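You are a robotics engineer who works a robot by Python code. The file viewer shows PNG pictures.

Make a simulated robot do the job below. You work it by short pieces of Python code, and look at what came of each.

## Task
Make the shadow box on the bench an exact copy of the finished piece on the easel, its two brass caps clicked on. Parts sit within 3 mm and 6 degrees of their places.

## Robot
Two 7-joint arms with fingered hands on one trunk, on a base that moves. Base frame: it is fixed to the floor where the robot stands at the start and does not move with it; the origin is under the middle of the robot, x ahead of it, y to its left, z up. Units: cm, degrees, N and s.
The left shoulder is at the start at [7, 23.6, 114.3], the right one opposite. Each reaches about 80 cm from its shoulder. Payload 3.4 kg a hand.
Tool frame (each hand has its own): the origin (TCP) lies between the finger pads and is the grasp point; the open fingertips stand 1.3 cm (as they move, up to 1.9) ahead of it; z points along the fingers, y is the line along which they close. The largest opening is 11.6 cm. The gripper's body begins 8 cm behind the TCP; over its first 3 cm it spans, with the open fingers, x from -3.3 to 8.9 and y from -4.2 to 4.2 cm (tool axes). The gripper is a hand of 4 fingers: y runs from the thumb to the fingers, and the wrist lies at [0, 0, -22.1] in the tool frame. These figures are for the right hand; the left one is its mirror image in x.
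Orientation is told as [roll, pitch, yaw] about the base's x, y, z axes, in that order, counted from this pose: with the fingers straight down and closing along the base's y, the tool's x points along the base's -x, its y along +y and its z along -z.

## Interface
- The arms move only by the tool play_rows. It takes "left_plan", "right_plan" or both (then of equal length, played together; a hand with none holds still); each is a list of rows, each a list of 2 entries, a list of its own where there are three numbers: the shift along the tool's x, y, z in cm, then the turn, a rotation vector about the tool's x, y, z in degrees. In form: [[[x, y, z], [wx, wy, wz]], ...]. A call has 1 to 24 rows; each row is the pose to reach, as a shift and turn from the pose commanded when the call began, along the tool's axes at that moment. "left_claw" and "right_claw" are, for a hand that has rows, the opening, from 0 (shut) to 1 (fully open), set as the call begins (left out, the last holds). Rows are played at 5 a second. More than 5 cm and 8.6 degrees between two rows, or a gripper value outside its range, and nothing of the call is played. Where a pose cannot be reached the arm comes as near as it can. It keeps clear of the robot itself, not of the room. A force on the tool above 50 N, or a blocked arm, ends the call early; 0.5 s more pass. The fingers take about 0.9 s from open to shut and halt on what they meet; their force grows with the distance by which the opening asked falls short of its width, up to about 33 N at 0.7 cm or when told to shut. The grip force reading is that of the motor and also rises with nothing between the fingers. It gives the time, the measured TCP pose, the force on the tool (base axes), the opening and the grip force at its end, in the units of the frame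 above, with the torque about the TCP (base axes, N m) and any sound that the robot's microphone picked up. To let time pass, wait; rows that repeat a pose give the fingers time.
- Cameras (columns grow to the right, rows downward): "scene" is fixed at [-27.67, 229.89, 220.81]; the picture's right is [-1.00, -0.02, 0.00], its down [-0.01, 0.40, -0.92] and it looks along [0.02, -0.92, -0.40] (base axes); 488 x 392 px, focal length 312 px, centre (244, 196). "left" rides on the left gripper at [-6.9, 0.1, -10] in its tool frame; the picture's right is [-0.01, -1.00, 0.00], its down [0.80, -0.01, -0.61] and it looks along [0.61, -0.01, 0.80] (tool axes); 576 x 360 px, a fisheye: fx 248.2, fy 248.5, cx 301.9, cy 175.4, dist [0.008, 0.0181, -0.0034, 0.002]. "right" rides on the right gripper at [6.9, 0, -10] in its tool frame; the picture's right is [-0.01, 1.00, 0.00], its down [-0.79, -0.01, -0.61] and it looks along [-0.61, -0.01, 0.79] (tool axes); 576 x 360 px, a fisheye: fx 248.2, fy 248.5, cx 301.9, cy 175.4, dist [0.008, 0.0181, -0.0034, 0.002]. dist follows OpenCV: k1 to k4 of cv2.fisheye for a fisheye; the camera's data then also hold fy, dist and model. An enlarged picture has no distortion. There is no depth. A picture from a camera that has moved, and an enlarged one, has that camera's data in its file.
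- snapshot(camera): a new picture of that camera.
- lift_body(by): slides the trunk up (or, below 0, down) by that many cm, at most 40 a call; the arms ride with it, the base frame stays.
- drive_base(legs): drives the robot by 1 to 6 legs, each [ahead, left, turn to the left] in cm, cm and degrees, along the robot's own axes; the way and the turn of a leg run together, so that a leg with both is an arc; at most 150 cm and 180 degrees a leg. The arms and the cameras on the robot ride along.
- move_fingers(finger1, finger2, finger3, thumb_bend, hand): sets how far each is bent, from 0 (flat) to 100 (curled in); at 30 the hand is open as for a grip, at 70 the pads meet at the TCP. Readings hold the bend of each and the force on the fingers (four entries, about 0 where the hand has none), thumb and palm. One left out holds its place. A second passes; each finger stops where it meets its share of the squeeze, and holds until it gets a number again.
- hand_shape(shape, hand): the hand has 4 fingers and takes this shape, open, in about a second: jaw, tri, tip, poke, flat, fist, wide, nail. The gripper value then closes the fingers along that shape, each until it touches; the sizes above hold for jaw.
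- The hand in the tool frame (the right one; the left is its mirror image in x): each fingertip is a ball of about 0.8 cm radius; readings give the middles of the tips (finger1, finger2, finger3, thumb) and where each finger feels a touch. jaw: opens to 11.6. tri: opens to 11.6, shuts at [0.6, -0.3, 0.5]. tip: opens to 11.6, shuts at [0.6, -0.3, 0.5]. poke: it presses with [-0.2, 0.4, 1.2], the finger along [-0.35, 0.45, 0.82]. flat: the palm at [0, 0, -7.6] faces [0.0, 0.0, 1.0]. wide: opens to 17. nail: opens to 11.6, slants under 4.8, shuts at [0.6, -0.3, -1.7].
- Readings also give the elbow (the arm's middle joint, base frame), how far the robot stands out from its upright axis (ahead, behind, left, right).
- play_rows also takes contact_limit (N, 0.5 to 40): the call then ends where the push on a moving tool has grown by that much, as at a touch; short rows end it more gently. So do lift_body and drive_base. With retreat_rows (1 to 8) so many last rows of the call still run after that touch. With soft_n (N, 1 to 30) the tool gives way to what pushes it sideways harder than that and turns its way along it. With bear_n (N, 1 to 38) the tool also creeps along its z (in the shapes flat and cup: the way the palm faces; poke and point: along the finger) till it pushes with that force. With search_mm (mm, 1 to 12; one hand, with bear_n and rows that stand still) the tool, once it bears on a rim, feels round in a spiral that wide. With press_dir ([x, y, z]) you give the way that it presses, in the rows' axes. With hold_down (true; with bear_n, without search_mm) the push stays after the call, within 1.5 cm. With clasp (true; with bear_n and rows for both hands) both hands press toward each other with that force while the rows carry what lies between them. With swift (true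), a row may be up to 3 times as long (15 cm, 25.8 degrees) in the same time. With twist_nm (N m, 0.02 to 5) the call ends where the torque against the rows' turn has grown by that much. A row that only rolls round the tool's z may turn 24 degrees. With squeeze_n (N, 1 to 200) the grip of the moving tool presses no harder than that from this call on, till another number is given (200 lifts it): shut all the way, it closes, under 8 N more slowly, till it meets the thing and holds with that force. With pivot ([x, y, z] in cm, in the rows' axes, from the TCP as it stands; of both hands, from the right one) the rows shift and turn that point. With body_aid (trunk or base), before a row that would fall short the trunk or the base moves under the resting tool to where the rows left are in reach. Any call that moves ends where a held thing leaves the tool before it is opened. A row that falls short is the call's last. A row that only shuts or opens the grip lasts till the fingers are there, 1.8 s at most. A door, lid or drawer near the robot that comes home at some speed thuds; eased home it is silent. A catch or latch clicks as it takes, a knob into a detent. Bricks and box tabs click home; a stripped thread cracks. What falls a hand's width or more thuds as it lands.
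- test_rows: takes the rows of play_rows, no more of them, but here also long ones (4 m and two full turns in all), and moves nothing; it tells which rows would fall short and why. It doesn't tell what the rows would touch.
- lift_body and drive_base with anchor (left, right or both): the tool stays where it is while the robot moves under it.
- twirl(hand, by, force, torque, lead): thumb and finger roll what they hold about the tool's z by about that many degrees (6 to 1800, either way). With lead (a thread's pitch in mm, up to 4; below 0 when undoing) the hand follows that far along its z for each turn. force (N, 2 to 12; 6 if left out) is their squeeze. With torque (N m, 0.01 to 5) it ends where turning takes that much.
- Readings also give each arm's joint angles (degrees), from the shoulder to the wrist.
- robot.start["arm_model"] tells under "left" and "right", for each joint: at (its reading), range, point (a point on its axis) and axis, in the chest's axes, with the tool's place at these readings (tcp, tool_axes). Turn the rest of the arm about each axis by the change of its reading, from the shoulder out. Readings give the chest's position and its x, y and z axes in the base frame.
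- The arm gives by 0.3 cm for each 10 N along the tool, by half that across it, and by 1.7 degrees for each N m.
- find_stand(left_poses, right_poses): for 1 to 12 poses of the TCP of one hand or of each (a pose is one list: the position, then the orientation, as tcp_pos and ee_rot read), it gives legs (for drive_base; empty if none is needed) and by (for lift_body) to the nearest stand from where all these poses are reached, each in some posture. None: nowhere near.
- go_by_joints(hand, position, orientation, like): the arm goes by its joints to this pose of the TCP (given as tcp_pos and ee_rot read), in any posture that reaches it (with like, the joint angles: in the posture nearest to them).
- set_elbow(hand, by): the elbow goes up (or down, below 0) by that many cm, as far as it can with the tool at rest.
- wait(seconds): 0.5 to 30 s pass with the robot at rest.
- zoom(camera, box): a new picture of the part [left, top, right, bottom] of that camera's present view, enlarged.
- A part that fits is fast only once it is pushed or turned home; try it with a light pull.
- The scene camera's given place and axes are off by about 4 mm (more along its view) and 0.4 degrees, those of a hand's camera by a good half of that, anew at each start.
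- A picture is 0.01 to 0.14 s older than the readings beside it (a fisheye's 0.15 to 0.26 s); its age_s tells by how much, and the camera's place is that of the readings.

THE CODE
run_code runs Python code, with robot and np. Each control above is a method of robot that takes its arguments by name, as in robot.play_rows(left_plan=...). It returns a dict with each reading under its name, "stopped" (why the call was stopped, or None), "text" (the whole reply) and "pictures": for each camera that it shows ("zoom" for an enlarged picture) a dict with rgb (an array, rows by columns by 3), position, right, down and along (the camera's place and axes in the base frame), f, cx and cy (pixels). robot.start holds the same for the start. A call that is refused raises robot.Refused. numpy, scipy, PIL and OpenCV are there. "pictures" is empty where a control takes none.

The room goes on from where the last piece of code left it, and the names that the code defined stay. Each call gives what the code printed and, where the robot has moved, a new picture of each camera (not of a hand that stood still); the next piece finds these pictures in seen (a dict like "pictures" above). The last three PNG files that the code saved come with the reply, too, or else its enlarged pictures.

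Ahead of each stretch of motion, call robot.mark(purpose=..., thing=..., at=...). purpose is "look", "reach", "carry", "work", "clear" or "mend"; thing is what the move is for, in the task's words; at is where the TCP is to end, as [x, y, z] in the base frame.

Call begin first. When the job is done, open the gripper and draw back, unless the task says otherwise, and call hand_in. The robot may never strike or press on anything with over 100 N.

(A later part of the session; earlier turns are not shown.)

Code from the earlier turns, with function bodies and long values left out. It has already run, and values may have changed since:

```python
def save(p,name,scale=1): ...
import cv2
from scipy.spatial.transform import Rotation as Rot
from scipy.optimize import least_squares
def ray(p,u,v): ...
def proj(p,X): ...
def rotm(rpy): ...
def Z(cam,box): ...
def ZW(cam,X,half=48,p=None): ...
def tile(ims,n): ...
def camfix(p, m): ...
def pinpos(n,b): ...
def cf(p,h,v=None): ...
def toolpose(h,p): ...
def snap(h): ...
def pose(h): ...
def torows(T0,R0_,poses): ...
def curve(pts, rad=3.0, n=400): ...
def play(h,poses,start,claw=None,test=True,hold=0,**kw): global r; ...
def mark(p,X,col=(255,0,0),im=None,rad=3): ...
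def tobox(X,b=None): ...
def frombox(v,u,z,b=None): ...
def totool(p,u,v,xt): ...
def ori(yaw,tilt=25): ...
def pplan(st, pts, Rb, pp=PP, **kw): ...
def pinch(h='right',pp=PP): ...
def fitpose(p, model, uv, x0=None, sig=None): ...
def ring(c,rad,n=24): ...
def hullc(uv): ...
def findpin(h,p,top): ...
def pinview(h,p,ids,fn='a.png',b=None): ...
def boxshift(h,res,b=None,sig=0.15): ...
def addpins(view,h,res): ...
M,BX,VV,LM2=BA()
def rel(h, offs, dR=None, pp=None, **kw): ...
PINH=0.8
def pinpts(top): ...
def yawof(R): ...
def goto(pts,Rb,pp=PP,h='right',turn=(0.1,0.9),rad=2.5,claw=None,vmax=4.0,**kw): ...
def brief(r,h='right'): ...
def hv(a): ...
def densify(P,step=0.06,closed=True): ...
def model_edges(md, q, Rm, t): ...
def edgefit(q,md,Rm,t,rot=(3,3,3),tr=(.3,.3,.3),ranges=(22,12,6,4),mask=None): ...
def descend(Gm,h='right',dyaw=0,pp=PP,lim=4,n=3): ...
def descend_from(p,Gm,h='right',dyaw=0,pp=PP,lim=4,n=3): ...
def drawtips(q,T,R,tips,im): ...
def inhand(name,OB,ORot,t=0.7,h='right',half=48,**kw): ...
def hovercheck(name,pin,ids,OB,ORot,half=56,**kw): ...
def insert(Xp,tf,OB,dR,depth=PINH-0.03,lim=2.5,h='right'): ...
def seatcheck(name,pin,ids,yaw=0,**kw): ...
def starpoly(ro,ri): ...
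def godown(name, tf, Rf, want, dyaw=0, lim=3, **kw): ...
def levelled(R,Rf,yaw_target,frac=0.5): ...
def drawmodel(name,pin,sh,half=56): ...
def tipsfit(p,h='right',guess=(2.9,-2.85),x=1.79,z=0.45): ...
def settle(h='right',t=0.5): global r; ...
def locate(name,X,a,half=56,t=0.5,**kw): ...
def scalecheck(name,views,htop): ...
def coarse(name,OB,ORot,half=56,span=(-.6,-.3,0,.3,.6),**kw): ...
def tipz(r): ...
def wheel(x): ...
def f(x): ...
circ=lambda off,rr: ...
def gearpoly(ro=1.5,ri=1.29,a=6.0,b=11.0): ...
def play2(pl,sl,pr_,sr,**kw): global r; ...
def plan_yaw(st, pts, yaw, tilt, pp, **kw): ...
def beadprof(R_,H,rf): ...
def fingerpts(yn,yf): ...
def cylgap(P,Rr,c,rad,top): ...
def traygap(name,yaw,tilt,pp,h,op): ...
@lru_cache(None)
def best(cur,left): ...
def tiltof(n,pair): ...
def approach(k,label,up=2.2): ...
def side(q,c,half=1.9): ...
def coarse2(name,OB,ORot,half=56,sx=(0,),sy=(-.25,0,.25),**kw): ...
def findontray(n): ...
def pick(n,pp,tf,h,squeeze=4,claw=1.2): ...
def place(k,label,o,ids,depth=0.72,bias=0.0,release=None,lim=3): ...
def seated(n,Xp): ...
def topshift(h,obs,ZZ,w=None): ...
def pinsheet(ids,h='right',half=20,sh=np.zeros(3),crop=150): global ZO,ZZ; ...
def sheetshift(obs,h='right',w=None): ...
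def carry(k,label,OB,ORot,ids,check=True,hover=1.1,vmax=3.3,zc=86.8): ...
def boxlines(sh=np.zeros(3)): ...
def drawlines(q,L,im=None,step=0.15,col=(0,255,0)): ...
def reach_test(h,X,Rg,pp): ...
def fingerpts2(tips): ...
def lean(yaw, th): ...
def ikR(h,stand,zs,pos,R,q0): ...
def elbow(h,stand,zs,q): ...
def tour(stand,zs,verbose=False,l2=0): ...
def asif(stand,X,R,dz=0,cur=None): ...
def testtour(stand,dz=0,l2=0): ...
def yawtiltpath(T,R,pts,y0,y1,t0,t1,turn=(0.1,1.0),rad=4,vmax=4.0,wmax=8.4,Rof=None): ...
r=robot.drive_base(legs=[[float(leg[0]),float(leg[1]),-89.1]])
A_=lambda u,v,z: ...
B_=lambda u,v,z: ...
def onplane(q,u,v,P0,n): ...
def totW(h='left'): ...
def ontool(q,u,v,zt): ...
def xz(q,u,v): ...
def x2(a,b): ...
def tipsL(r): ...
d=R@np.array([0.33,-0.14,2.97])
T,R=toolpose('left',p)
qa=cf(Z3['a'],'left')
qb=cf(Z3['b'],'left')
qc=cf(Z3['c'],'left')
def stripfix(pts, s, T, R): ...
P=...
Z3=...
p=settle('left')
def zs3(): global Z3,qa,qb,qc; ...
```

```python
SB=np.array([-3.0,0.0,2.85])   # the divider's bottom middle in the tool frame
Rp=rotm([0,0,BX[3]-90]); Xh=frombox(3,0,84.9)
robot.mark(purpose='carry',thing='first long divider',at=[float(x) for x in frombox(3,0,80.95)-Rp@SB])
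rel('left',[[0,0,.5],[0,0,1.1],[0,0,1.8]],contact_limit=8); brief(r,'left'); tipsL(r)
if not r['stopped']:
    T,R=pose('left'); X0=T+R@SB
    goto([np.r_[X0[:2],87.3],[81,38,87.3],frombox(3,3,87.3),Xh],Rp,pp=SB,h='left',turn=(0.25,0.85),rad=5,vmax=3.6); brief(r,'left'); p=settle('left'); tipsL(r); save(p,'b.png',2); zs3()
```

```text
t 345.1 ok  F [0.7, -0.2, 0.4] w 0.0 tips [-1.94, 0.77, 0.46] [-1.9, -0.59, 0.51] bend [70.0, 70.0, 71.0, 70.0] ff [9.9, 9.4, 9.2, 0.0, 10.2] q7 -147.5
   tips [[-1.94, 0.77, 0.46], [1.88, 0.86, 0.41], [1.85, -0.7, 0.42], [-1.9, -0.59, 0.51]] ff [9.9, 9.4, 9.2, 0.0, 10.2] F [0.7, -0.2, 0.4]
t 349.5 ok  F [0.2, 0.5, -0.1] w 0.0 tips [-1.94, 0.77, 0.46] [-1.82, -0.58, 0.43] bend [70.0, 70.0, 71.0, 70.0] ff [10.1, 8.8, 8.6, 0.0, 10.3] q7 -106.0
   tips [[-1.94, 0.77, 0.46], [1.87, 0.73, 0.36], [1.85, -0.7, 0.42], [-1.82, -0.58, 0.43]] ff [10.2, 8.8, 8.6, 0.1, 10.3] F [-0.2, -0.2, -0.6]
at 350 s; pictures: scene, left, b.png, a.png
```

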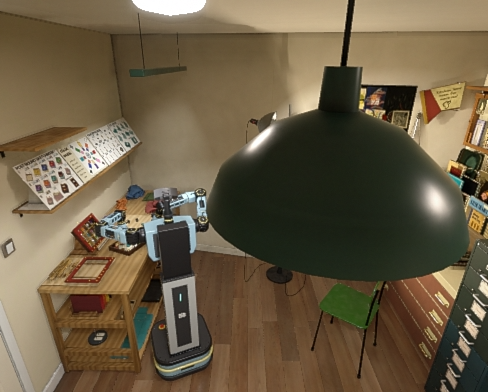

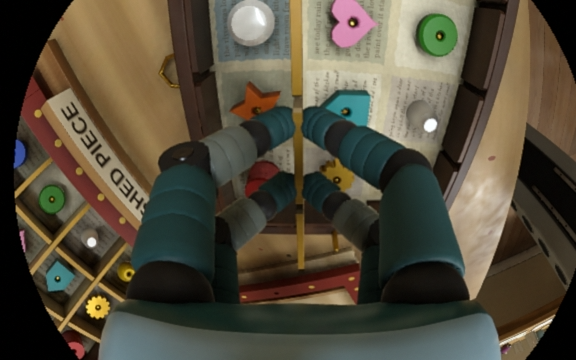

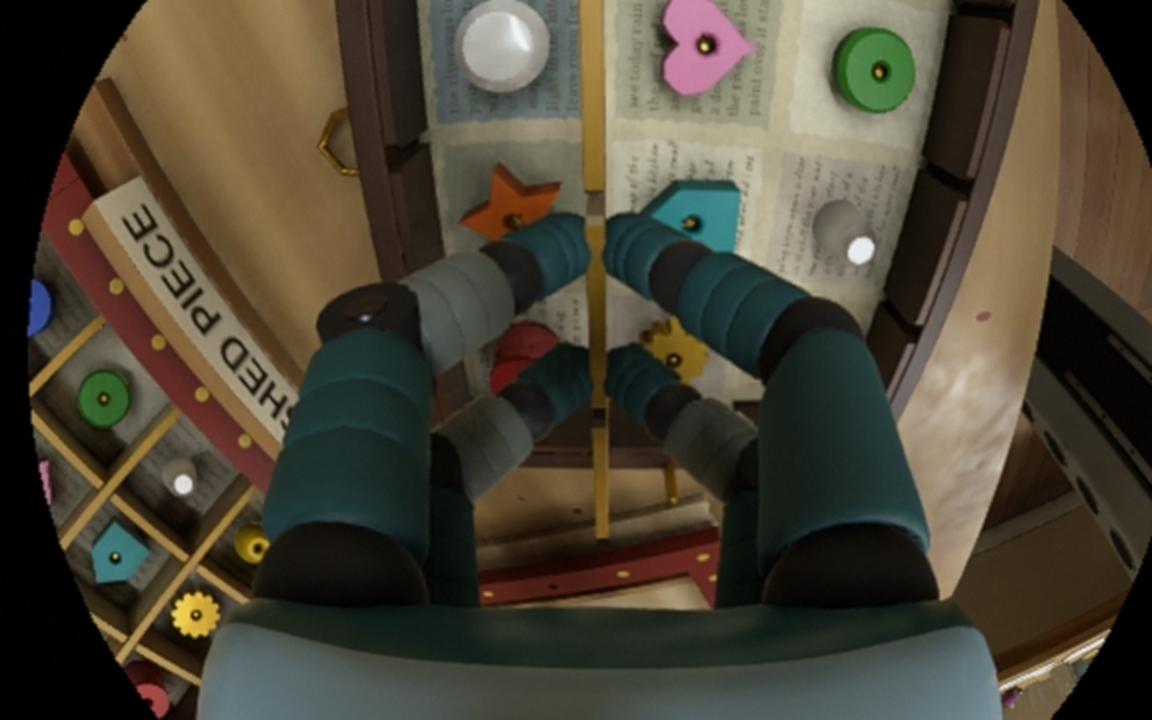

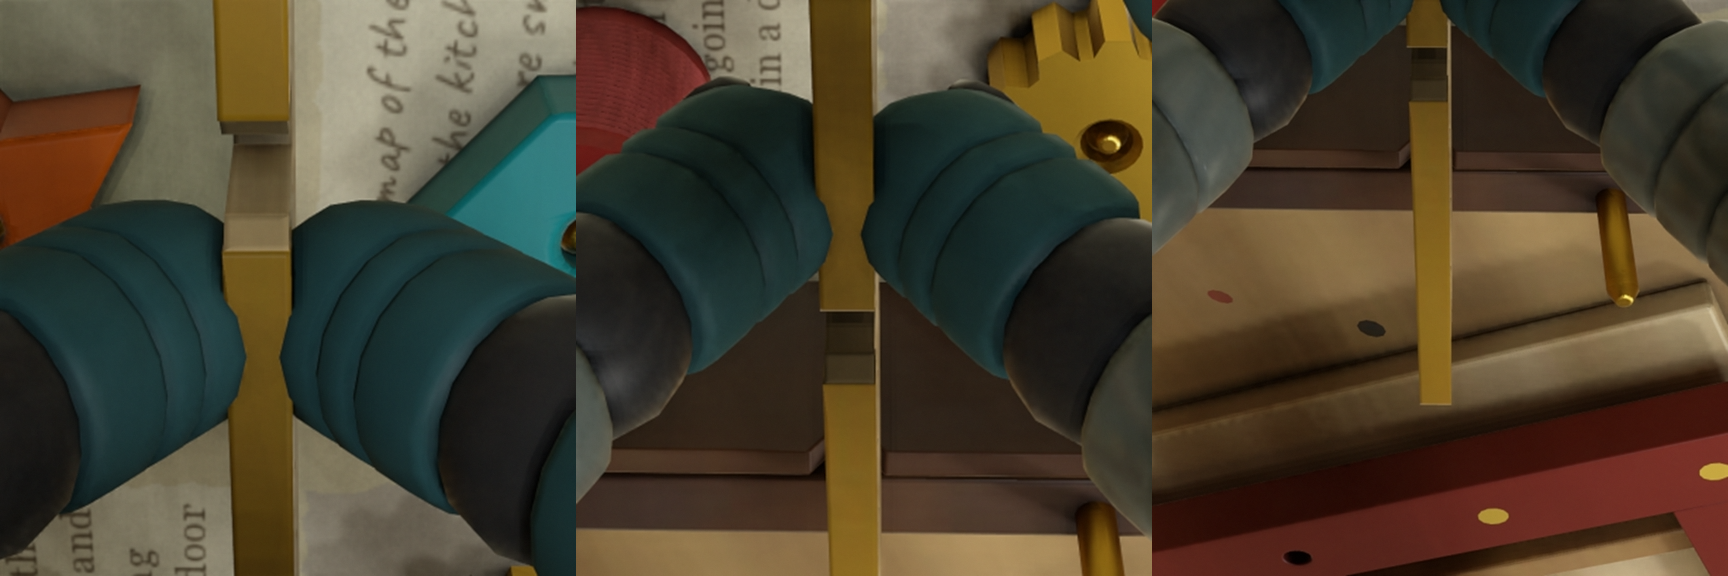

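```python
pr_=snap('right'); pl_=snap('left')
Z4={'rl':ZW('right',frombox(3,11.5,85),24,pr_),'rr':ZW('right',frombox(3,-11.5,85),24,pr_),'rm':ZW('right',frombox(3,0,85),60,pr_),'lt':Z('left',[222,0,382,90]),'lt2':Z('left',[200,0,400,40]),'le':Z('left',[270,185,330,245])}
save(tile([Z4[k]['rgb'][::-1,::-1] for k in ('rl','rr','rm')]+[Z4[k]['rgb'] for k in ('lt','lt2','le')],3),'a.png')
for k in Z4: print(k,Z4[k]['rgb'].shape,Z4[k]['f'])
```

```text
rl (576, 576, 3) 2148.7
rr (576, 576, 3) 2148.7
rm (576, 576, 3) 1135.4
lt (576, 576, 3) 718.0
lt2 (576, 576, 3) 561.0
le (576, 576, 3) 2148.7
at 350 s; pictures: a.png
```

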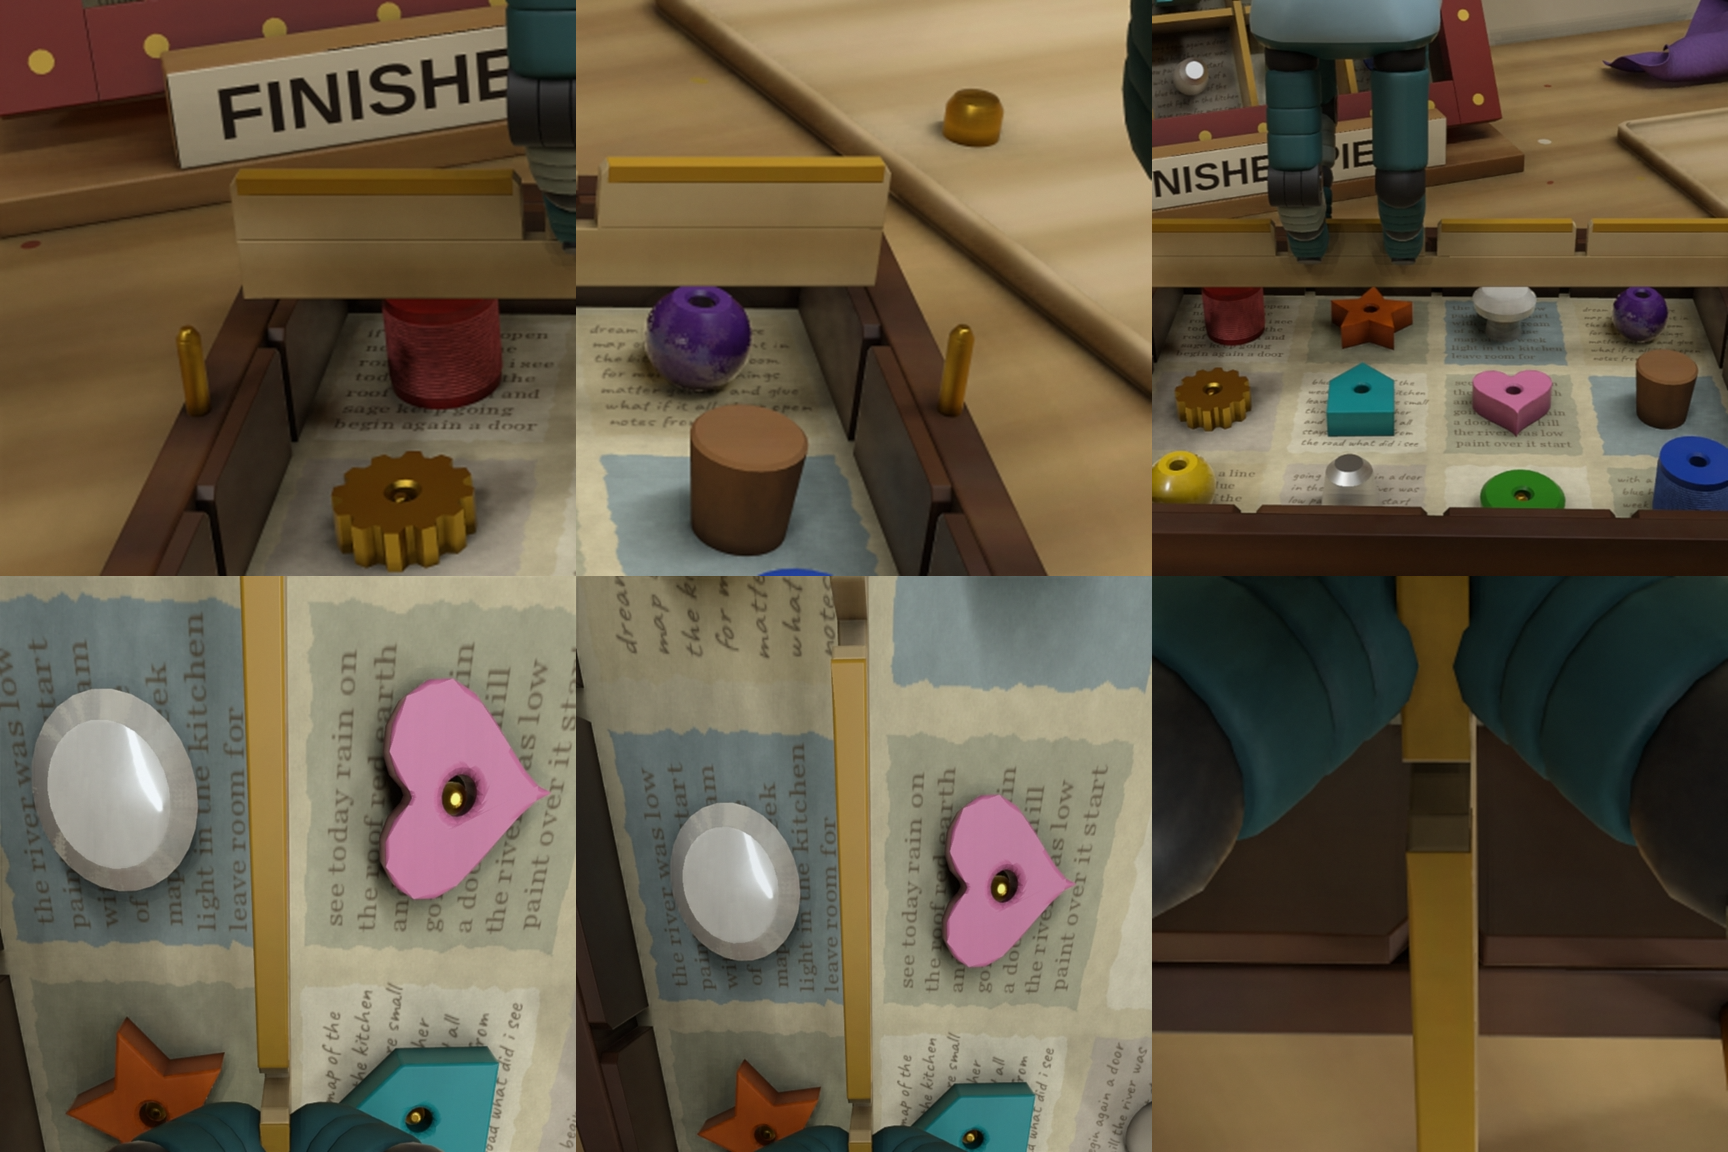

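```python
FL=BX[2]-PINH
def BP(v,u,h): return frombox(v,u,FL+h)
CV={'left':np.zeros(6),'right':np.zeros(6)}   # extra correction of each camera, so that the box stands at BX
def cq(z,h): return camfix(cf(z,h),CV[h])
def sheet(items,crop=64,k=2,fn='a.png',cols=6,gam=0.75):
    # items: (name,camera,point); crops of 6x pictures round each point, with a cross at the expected place
    global SH
    SH={}; ims=[]; P={h:snap(h) for h in {i[1] for i in items}}
    for i,(n,h,X) in enumerate(items):
        p=P[h]; uv=proj(cq(p,h),X)[0]; u,v=np.clip(uv[0],20,556),np.clip(uv[1],12,348); z=Z(h,[u-20,v-12,u+20,v+12]); c=proj(cq(z,h),X)[0]
        o_=np.clip(np.int32(np.round(c))-crop,0,576-2*crop); im=cv2.resize(z['rgb'][o_[1]:o_[1]+2*crop,o_[0]:o_[0]+2*crop],None,fx=k,fy=k,interpolation=cv2.INTER_CUBIC)
        im=np.uint8(255*(im/255)**gam); x,y=np.int32(np.round((c-o_)*k-0.5))
        for dx,dy in ((1,0),(-1,0),(0,1),(0,-1)): cv2.line(im,(int(x+dx*6),int(y+dy*6)),(int(x+dx*16),int(y+dy*16)),(0,255,255),1)
        cv2.putText(im,n,(3,14),0,0.5,(255,255,255),1); ims.append(im); base_=np.array([i%cols,i//cols])*2*crop*k
        SH[n]=(h,z,o_,base_,k); print(n,np.round((c-o_)*k+base_),end='; ')
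    save(tile(ims,cols),fn)
def shuv(n,uv): h,z,o_,b_,k=SH[n]; return h,z,(np.array(uv,float)-b_)/k+o_
Tl,Rl=toolpose('left',pl_)
PU,PH=12.9,4.85
it=[('L '+n,'left',pinpos(n,BX)) for n in ('p12','p22','p01','p11','p10')]+[('L postL','left',BP(0,PU,PH))]
it+=[('R p10','right',pinpos('p10',BX)),('R p22','right',pinpos('p22',BX)),('R postL','right',BP(0,PU,PH)),('R postR','right',BP(0,-PU,PH)),('R cNL','right',BP(-10.35,13.35,2.95)),('R cNR','right',BP(-10.35,-13.35,2.95)),('R iNL','right',BP(-9.35,12.35,2.95)),('R iNR','right',BP(-9.35,-12.35,2.95)),('R baseL','right',BP(0,PU,2.95)),('R baseR','right',BP(0,-PU,2.95)),('R cFR','right',BP(10.35,-13.35,2.95)),('L slot0','left',BP(-9,0,2.7))]
sheet(it)
```

```text
L p12 [129. 128.]; L p22 [384. 129.]; L p01 [640. 127.]; L p11 [896. 127.]; L p10 [1152.  127.]; L postL [1408.  128.]; R p10 [127. 385.]; R p22 [384. 385.]; R postL [641. 384.]; R postR [896. 384.]; R cNL [1151.  384.]; R cNR [1407.  385.]; R iNL [128. 641.]; R iNR [383. 639.]; R baseL [639. 640.]; R baseR [895. 640.]; R cFR [1153.  640.]; L slot0 [1409.  640.];
at 350 s; pictures: a.png
```

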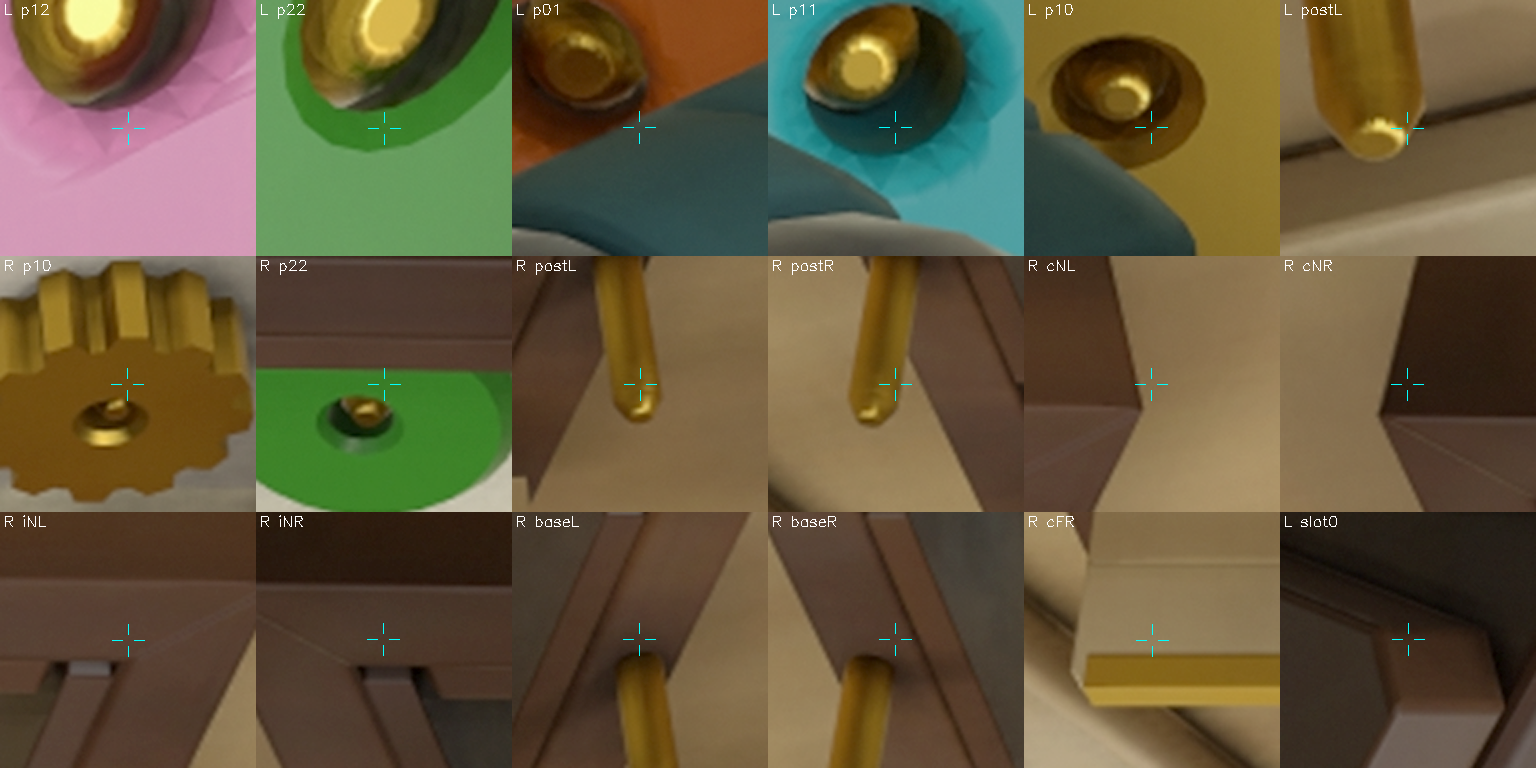

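```python
ob1={n:shuv(n,uv) for n,uv in {'L p12':(97,14),'L p22':(385,16),'L p01':(580,66),'L p11':(866,67),'L p10':(1123,100),'L postL':(1378,141),'R p10':(116,406),'R p22':(366,410),'R postL':(640,415),'R postR':(870,418),'R cNL':(1142,408),'R cNR':(1380,415),'R iNL':(124,660),'R iNR':(359,666),'R baseL':(641,668),'R baseR':(868,671)}.items()}
DM=dict(PU=12.9,PH=4.85,WO=10.35,WI=9.35,WH=2.95)
def boxpt(n,D):
    if n[0]=='p' and n[1].isdigit(): return pinpos(n,BX)
    return {'postL':BP(0,D['PU'],D['PH']),'postR':BP(0,-D['PU'],D['PH']),'baseL':BP(0,D['PU'],D['WH']),'baseR':BP(0,-D['PU'],D['WH']),'cNL':BP(-D['WO'],D['WO']+3,D['WH']),'cNR':BP(-D['WO'],-D['WO']-3,D['WH']),'iNL':BP(-D['WI'],D['WI']+3,D['WH']),'iNR':BP(-D['WI'],-D['WI']-3,D['WH'])}[n]
def register(obs,dims=(),verbose=True):
    sg=np.r_[[np.radians(.25)]*3,[.4]*3]; d0=np.array([DM[k] for k in dims])
    def f(x):
        D=dict(DM); D.update(zip(dims,d0+x[12:])); c={'left':x[:6],'right':x[6:12]}
        e=[(proj(camfix(cf(z,h),c[h]),boxpt(n.split()[1],D))[0]-uv)/(1.0 if h=='right' else 1.8) for n,(h,z,uv) in obs.items()]
        return np.r_[np.ravel(e),x[:6]/sg,x[6:12]/sg,x[12:]/0.15]
    s=least_squares(f,np.zeros(12+len(dims)),x_scale=np.r_[sg,sg,[.1]*len(dims)],jac=lambda x:np.stack([(f(x+d)-f(x-d))/(2*d.sum()) for d in np.diag(np.r_[sg,sg,[.1]*len(dims)]*0.02)],1))
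    hs={h for h,_,_ in obs.values()}
    if 'left' in hs: CV['left']=s.x[:6]
    if 'right' in hs: CV['right']=s.x[6:12]
    DM.update(zip(dims,d0+s.x[12:]))
    if verbose: print({h:(np.degrees(CV[h][:3]).round(2),CV[h][3:].round(2)) for h in hs},{k:round(float(v),3) for k,v in DM.items()}); print({n:np.round(e,1).tolist() for n,e in zip(obs,s.fun[:2*len(obs)].reshape(-1,2))})
register(ob1,('PU','PH','WO','WI','WH'))
# divider frame: x along the length (as the tool's x), y across, z down from the top
def toolbox():
    return toolpose('left',camfix(snap('left'),np.zeros(6)))
SD=dict(L=12.3,H=2.85,t=0.2)
p=snap('left'); T,R=toolpose('left',p); a0,a1=cf(p,'left'),cq(p,'left')
A0=np.stack([a0['right'],a0['down'],a0['along']],1); A1=np.stack([a1['right'],a1['down'],a1['along']],1); Dq=A1@A0.T
Rs=Dq@R@Rot.from_euler('z',-0.7,degrees=True).as_matrix(); ts=a1['position']+Dq@(T+R@[-3,0.08,0]-a0['position']); print(tobox(ts)-[0,0,FL])
def SP(x,y,z): return ts+Rs@[x,y,z]
it=[('L s0a','left',SP(-.395,0,0)),('L s0b','left',SP(.395,0,0)),('L s6a','left',SP(5.605,0,0)),('L s6b','left',SP(6.395,0,0)),('L end','left',SP(12.15,0,0)),('L bot','left',SP(12.3,-.2,2.85)),
    ('R bL','right',SP(12.3,-.2,2.85)),('R bR','right',SP(-12.3,-.2,2.85)),('R tL','right',SP(12.15,-.2,0)),('R tR','right',SP(-12.15,-.2,0)),('R s-6','right',SP(-6,-.2,1.42)),('R s6','right',SP(6,-.2,1.42))]
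sheet(it)
```

```text
{'left': (array([0.16, 0.1 , 0.03]), array([0.14, 0.21, 0.3 ])), 'right': (array([ 0.33, -0.  ,  0.11]), array([ 0.12, -0.02,  0.15]))} {'PU': 12.988, 'PH': 4.923, 'WO': 10.367, 'WI': 9.387, 'WH': 2.995}
{'L p12': [-0.9, -0.8], 'L p22': [0.6, 1.1], 'L p01': [0.4, 0.2], 'L p11': [-0.5, 0.1], 'L p10': [0.1, -0.8], 'L postL': [0.5, 0.1], 'R p10': [0.4, 0.8], 'R p22': [1.2, -0.3], 'R postL': [0.8, -0.7], 'R postR': [-0.6, 0.2], 'R cNL': [0.3, -0.3], 'R cNR': [0.7, -0.4], 'R iNL': [-0.8, 1.4], 'R iNR': [-1.6, 0.4], 'R baseL': [-0.9, -1.0], 'R baseR': [0.7, -0.2]}
[3.17 0.31 6.89]
L s0a [127. 129.]; L s0b [383. 128.]; L s6a [640. 127.]; L s6b [897. 128.]; L end [1151.  128.]; L bot [1407.  129.]; R bL [128. 383.]; R bR [384. 385.]; R tL [640. 383.]; R tR [897. 383.]; R s-6 [1151.  385.]; R s6 [1409.  385.];
at 350 s; pictures: a.png
```

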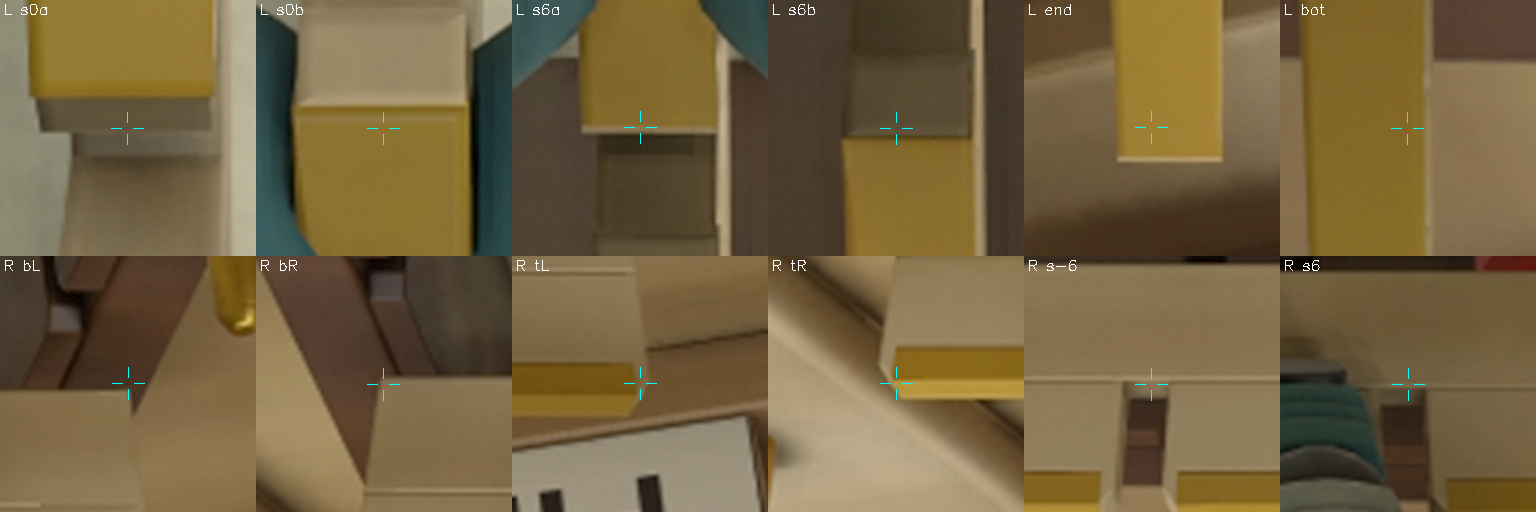

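```python
def stripfit(pts,lines,Rs,ts,dims=(),verbose=True):
    # pts: (cam,z,uv,fn(D)->point); lines: (cam,z,uv,fn(D)->point on an edge that runs along the divider)
    d0=np.array([SD[k] for k in dims]); sg=np.r_[[np.radians(3)]*3,[.5]*3,[.06]*len(dims)]
    def f(x):
        D=dict(SD); D.update(zip(dims,d0+x[6:])); R_=Rs@Rot.from_rotvec(x[:3]).as_matrix(); t_=ts+x[3:6]; e=[]
        for h,z,uv,g in pts: e+=list((proj(cq(z,h),t_+R_@g(D))[0]-uv)/(1.0 if h=='right' else 1.5))
        for h,z,uv,g in lines:
            o_,d_=ray(cq(z,h),*uv); n=np.cross(d_,R_[:,0]); n/=np.linalg.norm(n); e.append((t_+R_@g(D)-o_)@n/0.012)
        return np.r_[e,x/sg]
    s=least_squares(f,np.zeros(6+len(dims)),x_scale=sg,jac=lambda x:np.stack([(f(x+d)-f(x-d))/(2*d.sum()) for d in np.diag(sg*0.01)],1))
    SD.update(zip(dims,d0+s.x[6:])); R_=Rs@Rot.from_rotvec(s.x[:3]).as_matrix(); t_=ts+s.x[3:6]
    if verbose: print('res',np.round(s.fun[:-len(sg)],1),{k:round(float(v),3) for k,v in SD.items()})
    return R_,t_
def report(Rs,ts,L):
    for nm,x in (('+end',L),('-end',-L)):
        print(nm,'bottom',(tobox(ts+Rs@[x,0,SD['H']])-[0,0,FL]).round(2),'top',(tobox(ts+Rs@[x,0,0])-[0,0,FL]).round(2))
SD.update(M=0.395,C=0.15,S=1.42)
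def P_(n,uv,g): return (*shuv(n,uv),g)
pts=[]
for n,a,b,g in (('L s0a',(32,97),(213,97),lambda D:-D['M']),('L s0b',(294,105),(470,105),lambda D:D['M']),('L s6a',(581,128),(717,128),lambda D:6-D['M']),('L s6b',(843,138),(972,138),lambda D:6+D['M']),('L end',(1117,158),(1222,158),lambda D:D['L']-D['C'])):
    pts+=[P_(n,a,lambda D,g=g:[g(D),D['t'],0]),P_(n,b,lambda D,g=g:[g(D),-D['t'],0])]
pts+=[P_('R bL',(129,391),lambda D:[D['L'],-D['t'],D['H']]),P_('R bR',(381,377),lambda D:[-D['L'],-D['t'],D['H']]),P_('R tL',(635,394),lambda D:[D['L']-D['C'],-D['t'],0]),P_('R tR',(893,380),lambda D:[D['C']-D['L'],-D['t'],0]),P_('R s-6',(1147,379),lambda D:[-6,-D['t'],D['S']]),P_('R s6',(1403,386),lambda D:[6,-D['t'],D['S']])]
lines=[P_('L s6a',(729,128),lambda D:[0,-D['t'],D['H']]),P_('L bot',(1433,128),lambda D:[0,-D['t'],D['H']])]
Rs,ts=stripfit(pts,lines,Rs,ts,('L','H','t','M','C','S')); report(Rs,ts,SD['L'])
q=cq(Z4['le'],'left'); 
for u_ in (1391,1406,1480): print(tobox(onplane(q,u_-1152,937-576,BP(0,12,2.7),np.array([0,0,1.])))-[0,0,FL])
print('wall inner top',tobox(onplane(q,1300-1152,966-576,BP(0,12,DM['WH']),np.array([0,0,1.])))-[0,0,FL])
```

```text
res [-0.4 -0.   0.4 -0.5 -0.1  0.4 -0.5  0.1  0.5  0.6 -0.1  0.7 -0.  -0.3  0.2 -0.2  0.2 -0.6 -0.2 -0.4 -0.1 -0.  -0.   0.1  0.6  0.5 -0.5 -0.8 -0.5  0.1  0.3
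  0.2  0.1 -0.2] {'L': 12.309, 'H': 2.867, 't': 0.209, 'M': 0.401, 'C': 0.161, 'S': 1.472}
+end bottom [ 2.82 12.55  4.14] top [ 2.86 12.53  7.  ]
-end bottom [  3.46 -12.06   3.98] top [  3.5  -12.08   6.84]
[ 3.45 12.21  2.7 ]
[ 3.31 12.21  2.7 ]
[ 2.6 12.2  2.7]
wall inner top [ 4.31 12.3   2.99]
at 350 s; pictures: none, as the robot has not moved
```

```python
def camA(q): return np.stack([q['right'],q['down'],q['along']],1)
def tocam(h,R_,t_,p=None):
    q=cq(p or snap(h),h); A=camA(q); return A.T@R_,A.T@(t_-q['position'])
def fromcam(h,c,p=None):
    q=cq(p or snap(h),h); A=camA(q); return A@c[0],q['position']+A@c[1]
def toolinbox(h='left'):
    # the tool's pose in the box's coordinates, and as the robot reads it
    p=snap(h); T,R=toolpose(h,p); a0,a1=cf(p,h),cq(p,h); D=camA(a1)@camA(a0).T
    return a1['position']+D@(T-a0['position']),D@R,T,R
def moveobj(Rs,ts,targets,h='left',**kw):
    # targets: poses (R,t) for the held thing, in the box's coordinates
    Tb,Rb,T,R=toolinbox(h); ps=[]
    for Rt,tt in targets:
        D=Rt@Rs.T; Tn=tt+D@(Tb-ts); ps.append((T+R@(Rb.T@(Tn-Tb)),R@Rb.T@D@Rb))
    return play(h,ps,(T,R),**kw)
def blend(Rs,ts,Rt,tt,fr):
    rv=Rot.from_matrix(Rt@Rs.T).as_rotvec(); return [(Rot.from_rotvec(rv*a).as_matrix()@Rs,ts+(tt-ts)*[a,a,b]) for a,b in fr]
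SC_=tocam('left',Rs,ts); RL=rotm([0,0,BX[3]-90])
moveobj(Rs,ts,blend(Rs,ts,RL,BP(3,0,3.3+SD['H']),[(.6,.3),(1,.7),(1,1)]),contact_limit=3); brief(r,'left'); settle('left')
CV['left']=CV['left'].copy()
def longsheet(pins):
    global Rs,ts
    Rs,ts=fromcam('left',SC_)
    sheet([('L '+n,'left',boxpt(n,DM)) for n in pins]+[('R postL','right',boxpt('postL',DM)),('R postR','right',boxpt('postR',DM)),('R bL','right',SP(SD['L'],-SD['t'],SD['H'])),('R bR','right',SP(-SD['L'],-SD['t'],SD['H'])),('L end','left',SP(SD['L']-SD['C'],0,0)),('L s0b','left',SP(SD['M'],0,0))])
longsheet(['p12','p22','p01','p11','p10','postL'])
```

```text
t 351.0 ok  F [-0.7, 0.0, 0.3] w 0.0 tips [-1.94, 0.77, 0.46] [-1.82, -0.58, 0.43] bend [70.0, 70.0, 71.0, 70.0] ff [10.1, 8.8, 8.6, 0.1, 10.3] q7 -106.5
L p12 [127. 127.]; L p22 [385. 129.]; L p01 [640. 128.]; L p11 [895. 128.]; L p10 [1152.  128.]; L postL [1408.  128.]; R postL [128. 384.]; R postR [383. 385.]; R bL [641. 384.]; R bR [895. 384.]; L end [1153.  384.]; L s0b [1407.  385.];
at 351 s; pictures: scene, left, a.png
```

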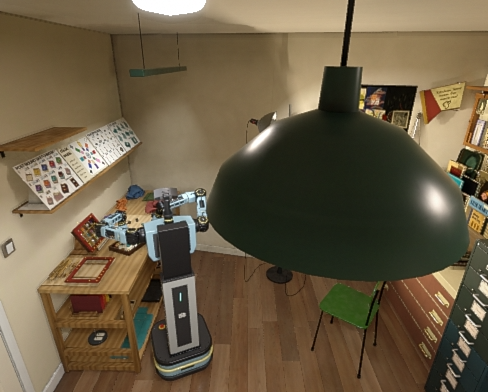

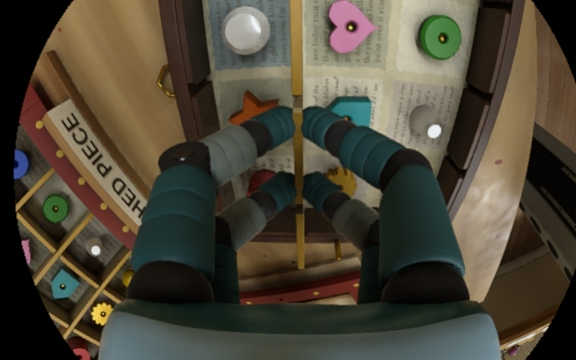

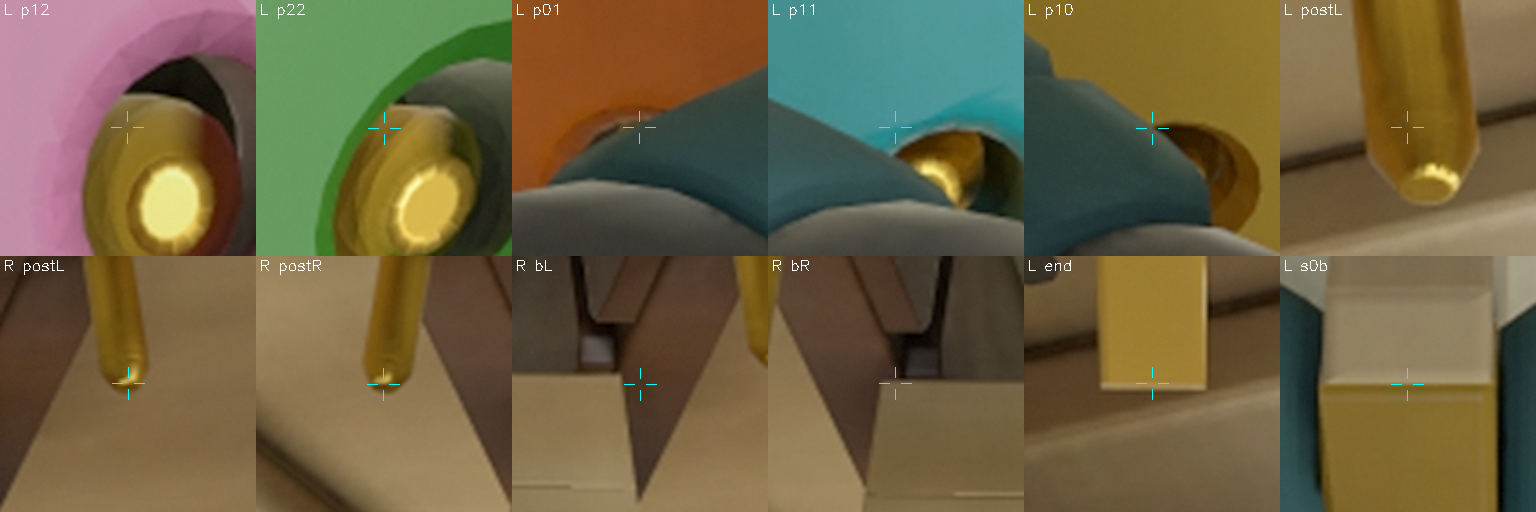

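```python
def refit(boxobs,stripobs,verbose=True):
    # the held thing rides with the left camera; stripobs: name -> (pixel, point in the thing's frame)
    global Rs,ts
    sgl=np.r_[[np.radians(.12)]*3,[.2]*3]; sgr=np.r_[[np.radians(.03)]*3,[.08]*3]; sg=np.r_[sgl,sgr]; c0={h:CV[h].copy() for h in CV}; p=snap('left')
    bo={n:shuv(n,uv) for n,uv in boxobs.items()}; so={n:(*shuv(n,uv),np.array(X,float)) for n,(uv,X) in stripobs.items()}
    def f(x):
        CV['left']=c0['left']+x[:6]; CV['right']=c0['right']+x[6:]; R_,t_=fromcam('left',SC_,p); e=[]
        for n,(h,z,uv) in bo.items(): e+=list((proj(cq(z,h),boxpt(n.split()[1],DM))[0]-uv)/(1.0 if h=='right' else 1.8))
        for n,(h,z,uv,X) in so.items(): e+=list((proj(cq(z,h),t_+R_@X)[0]-uv)/1.0)
        return np.r_[e,x/sg]
    s=least_squares(f,np.zeros(12),x_scale=sg,jac=lambda x:np.stack([(f(x+d)-f(x-d))/(2*d.sum()) for d in np.diag(sg*0.02)],1)); f(s.x)
    Rs,ts=fromcam('left',SC_,p)
    if verbose: print({n:np.round(e,1).tolist() for n,e in zip(list(bo)+list(so),s.fun[:-12].reshape(-1,2))},(s.x/sg).round(1))
bL=[SD['L'],-SD['t'],SD['H']]; bR=[-SD['L'],-SD['t'],SD['H']]
refit({'L p12':(170,204),'L p22':(432,203),'L p11':(932,181),'L postL':(1429,183),'R postL':(126,382),'R postR':(381,383)},{'R bL':((622,374),bL),'R bR':((881,379),bR)}); report(Rs,ts,SD['L'])
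```

```text
{'L p12': [0.8, -0.9], 'L p22': [-0.6, -0.3], 'L p11': [-1.0, 1.6], 'L postL': [0.5, -0.2], 'R postL': [0.6, -0.2], 'R postR': [-0.2, -0.1], 'R bL': [-0.8, 0.5], 'R bR': [0.4, -0.1]} [ 0.5 -0.1 -1.2 -0.5 -1.   0.1 -0.1  0.   0.1  0.2  0.2  0.2]
+end bottom [ 2.99 12.25  3.46] top [ 2.98 12.24  6.32]
-end bottom [  2.96 -12.37   3.38] top [  2.95 -12.38   6.25]
at 351 s; pictures: none, as the robot has not moved
```

```python
tg=[(RL,BP(3,0,h_+SD['H'])) for h_ in (3.2,2.8,2.4,1.9,1.3,0.7,0.2)]
moveobj(Rs,ts,tg,contact_limit=3); brief(r,'left'); settle('left'); tipsL(r)
longsheet(['p12','p22','postL']); pr_=snap('right')
save(tile([ZW('right',BP(3,s*11,2),24,pr_)['rgb'][::-1,::-1] for s in (1,-1)],2),'b.png'); print(tobox(ts)-[0,0,FL])
```

```text
t 353.1 STOP stopped in row 5 (left hand): the force on the tool changed by as much as was asked; the c F [0.4, 2.8, 1.1] w 0.08 tips [-1.94, 0.77, 0.46] [-1.82, -0.58, 0.43] bend [70.0, 70.0, 70.0, 71.0] ff [11.6, 8.3, 8.2, 0.1, 11.4] q7 -106.8
   tips [[-1.94, 0.77, 0.46], [1.87, 0.73, 0.36], [1.85, -0.7, 0.42], [-1.82, -0.58, 0.43]] ff [11.5, 8.4, 8.3, 0.0, 11.6] F [1.1, 3.8, 0.9]
L p12 [129. 127.]; L p22 [384. 129.]; L postL [640. 128.]; R postL [896. 127.]; R postR [1153.  127.]; R bL [1408.  128.]; R bR [128. 385.]; L end [385. 384.]; L s0b [639. 385.]; [ 2.93 -0.12  4.87]
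at 354 s; pictures: scene, left, a.png, b.png
```

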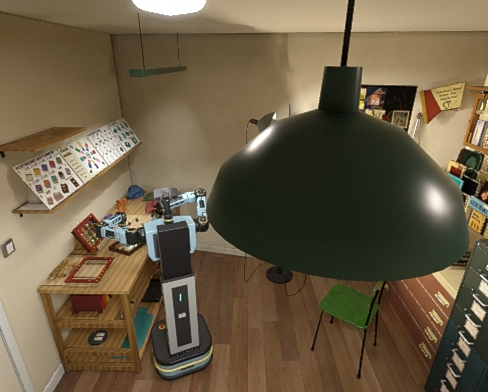

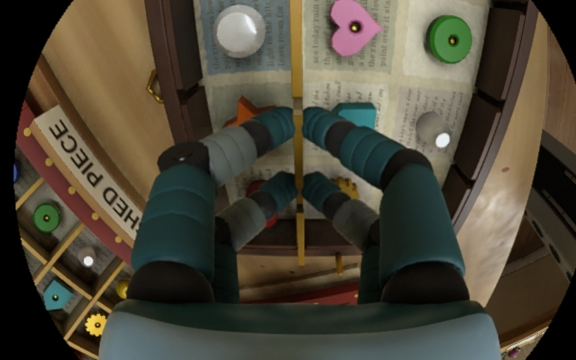

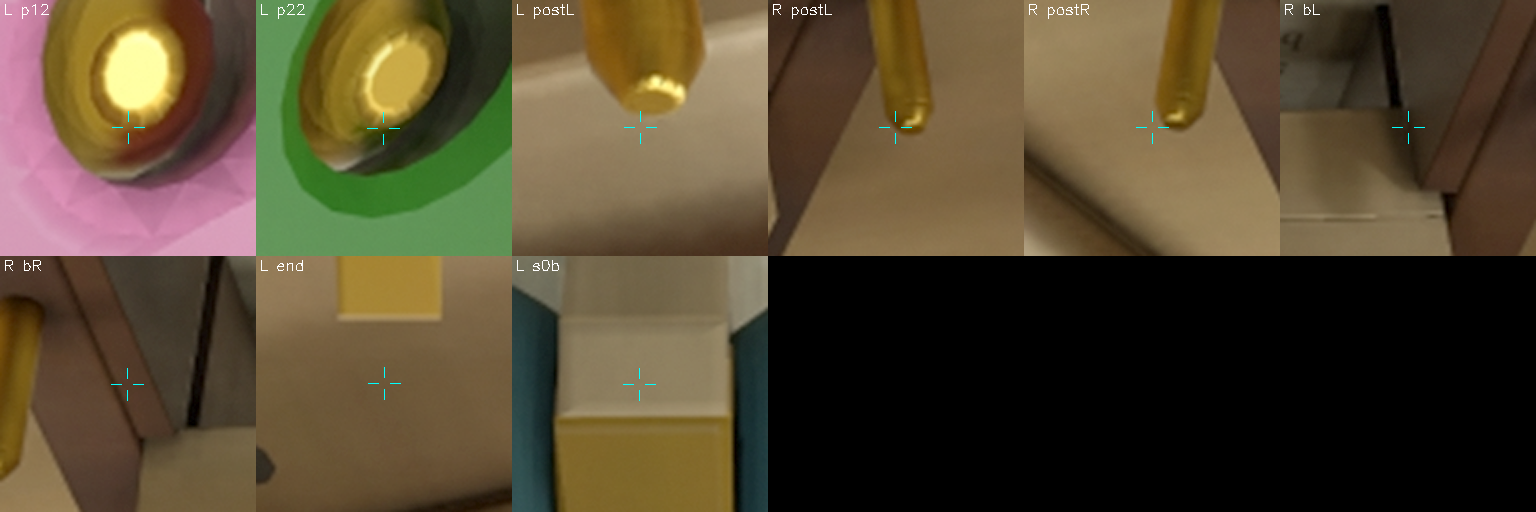

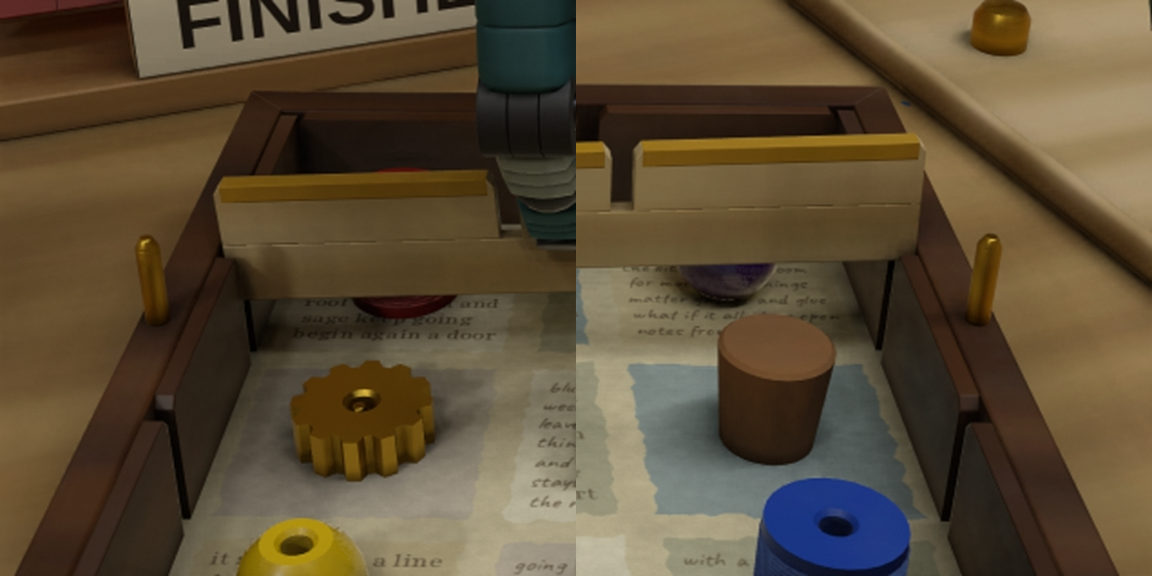

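```python
register({n:shuv(n,uv) for n,uv in {'L p12':(137,70),'L p22':(399,74),'L postL':(656,96),'R postL':(912,123),'R postR':(1178,121)}.items()})
Rs,ts=fromcam('left',SC_); Rs=Rs@Rot.from_euler('y',-1.8,degrees=True).as_matrix(); ts=ts+[0,0,.1]
L_,t_,H_,C_,M_,S_=[SD[k] for k in 'LtHCMS']
it=[('L s0b','left',SP(M_,0,0)),('L s6b','left',SP(6+M_,0,0)),('L end','left',SP(L_-C_,0,0)),('R tL','right',SP(L_-C_,-t_,0)),('R tR','right',SP(C_-L_,-t_,0)),('R s-6','right',SP(-6,-t_,S_)),('R bR','right',SP(-L_,-t_,H_)),('R cNL','right',boxpt('cNL',DM)),('R cNR','right',boxpt('cNR',DM)),('R p10','right',boxpt('p10',DM))]
sheet(it); save(ZW('right',BP(3,-12,2.8),12,snap('right'))['rgb'][::-1,::-1],'b.png',1.5)
```

```text
{'left': (array([0.1 , 0.07, 0.05]), array([0.  , 0.09, 0.34])), 'right': (array([ 0.04, -0.02,  0.06]), array([-0.05, -0.15,  0.01]))} {'PU': 12.988, 'PH': 4.923, 'WO': 10.367, 'WI': 9.387, 'WH': 2.995}
{'L p12': [0.1, 0.4], 'L p22': [0.1, -0.4], 'L postL': [-0.2, -0.1], 'R postL': [-0.0, 0.0], 'R postR': [0.0, -0.1]}
L s0b [128. 128.]; L s6b [383. 128.]; L end [640. 129.]; R tL [895. 127.]; R tR [1151.  127.]; R s-6 [1409.  129.]; R bR [128. 384.]; R cNL [384. 384.]; R cNR [640. 383.]; R p10 [896. 383.];
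at 354 s; pictures: a.png, b.png
```

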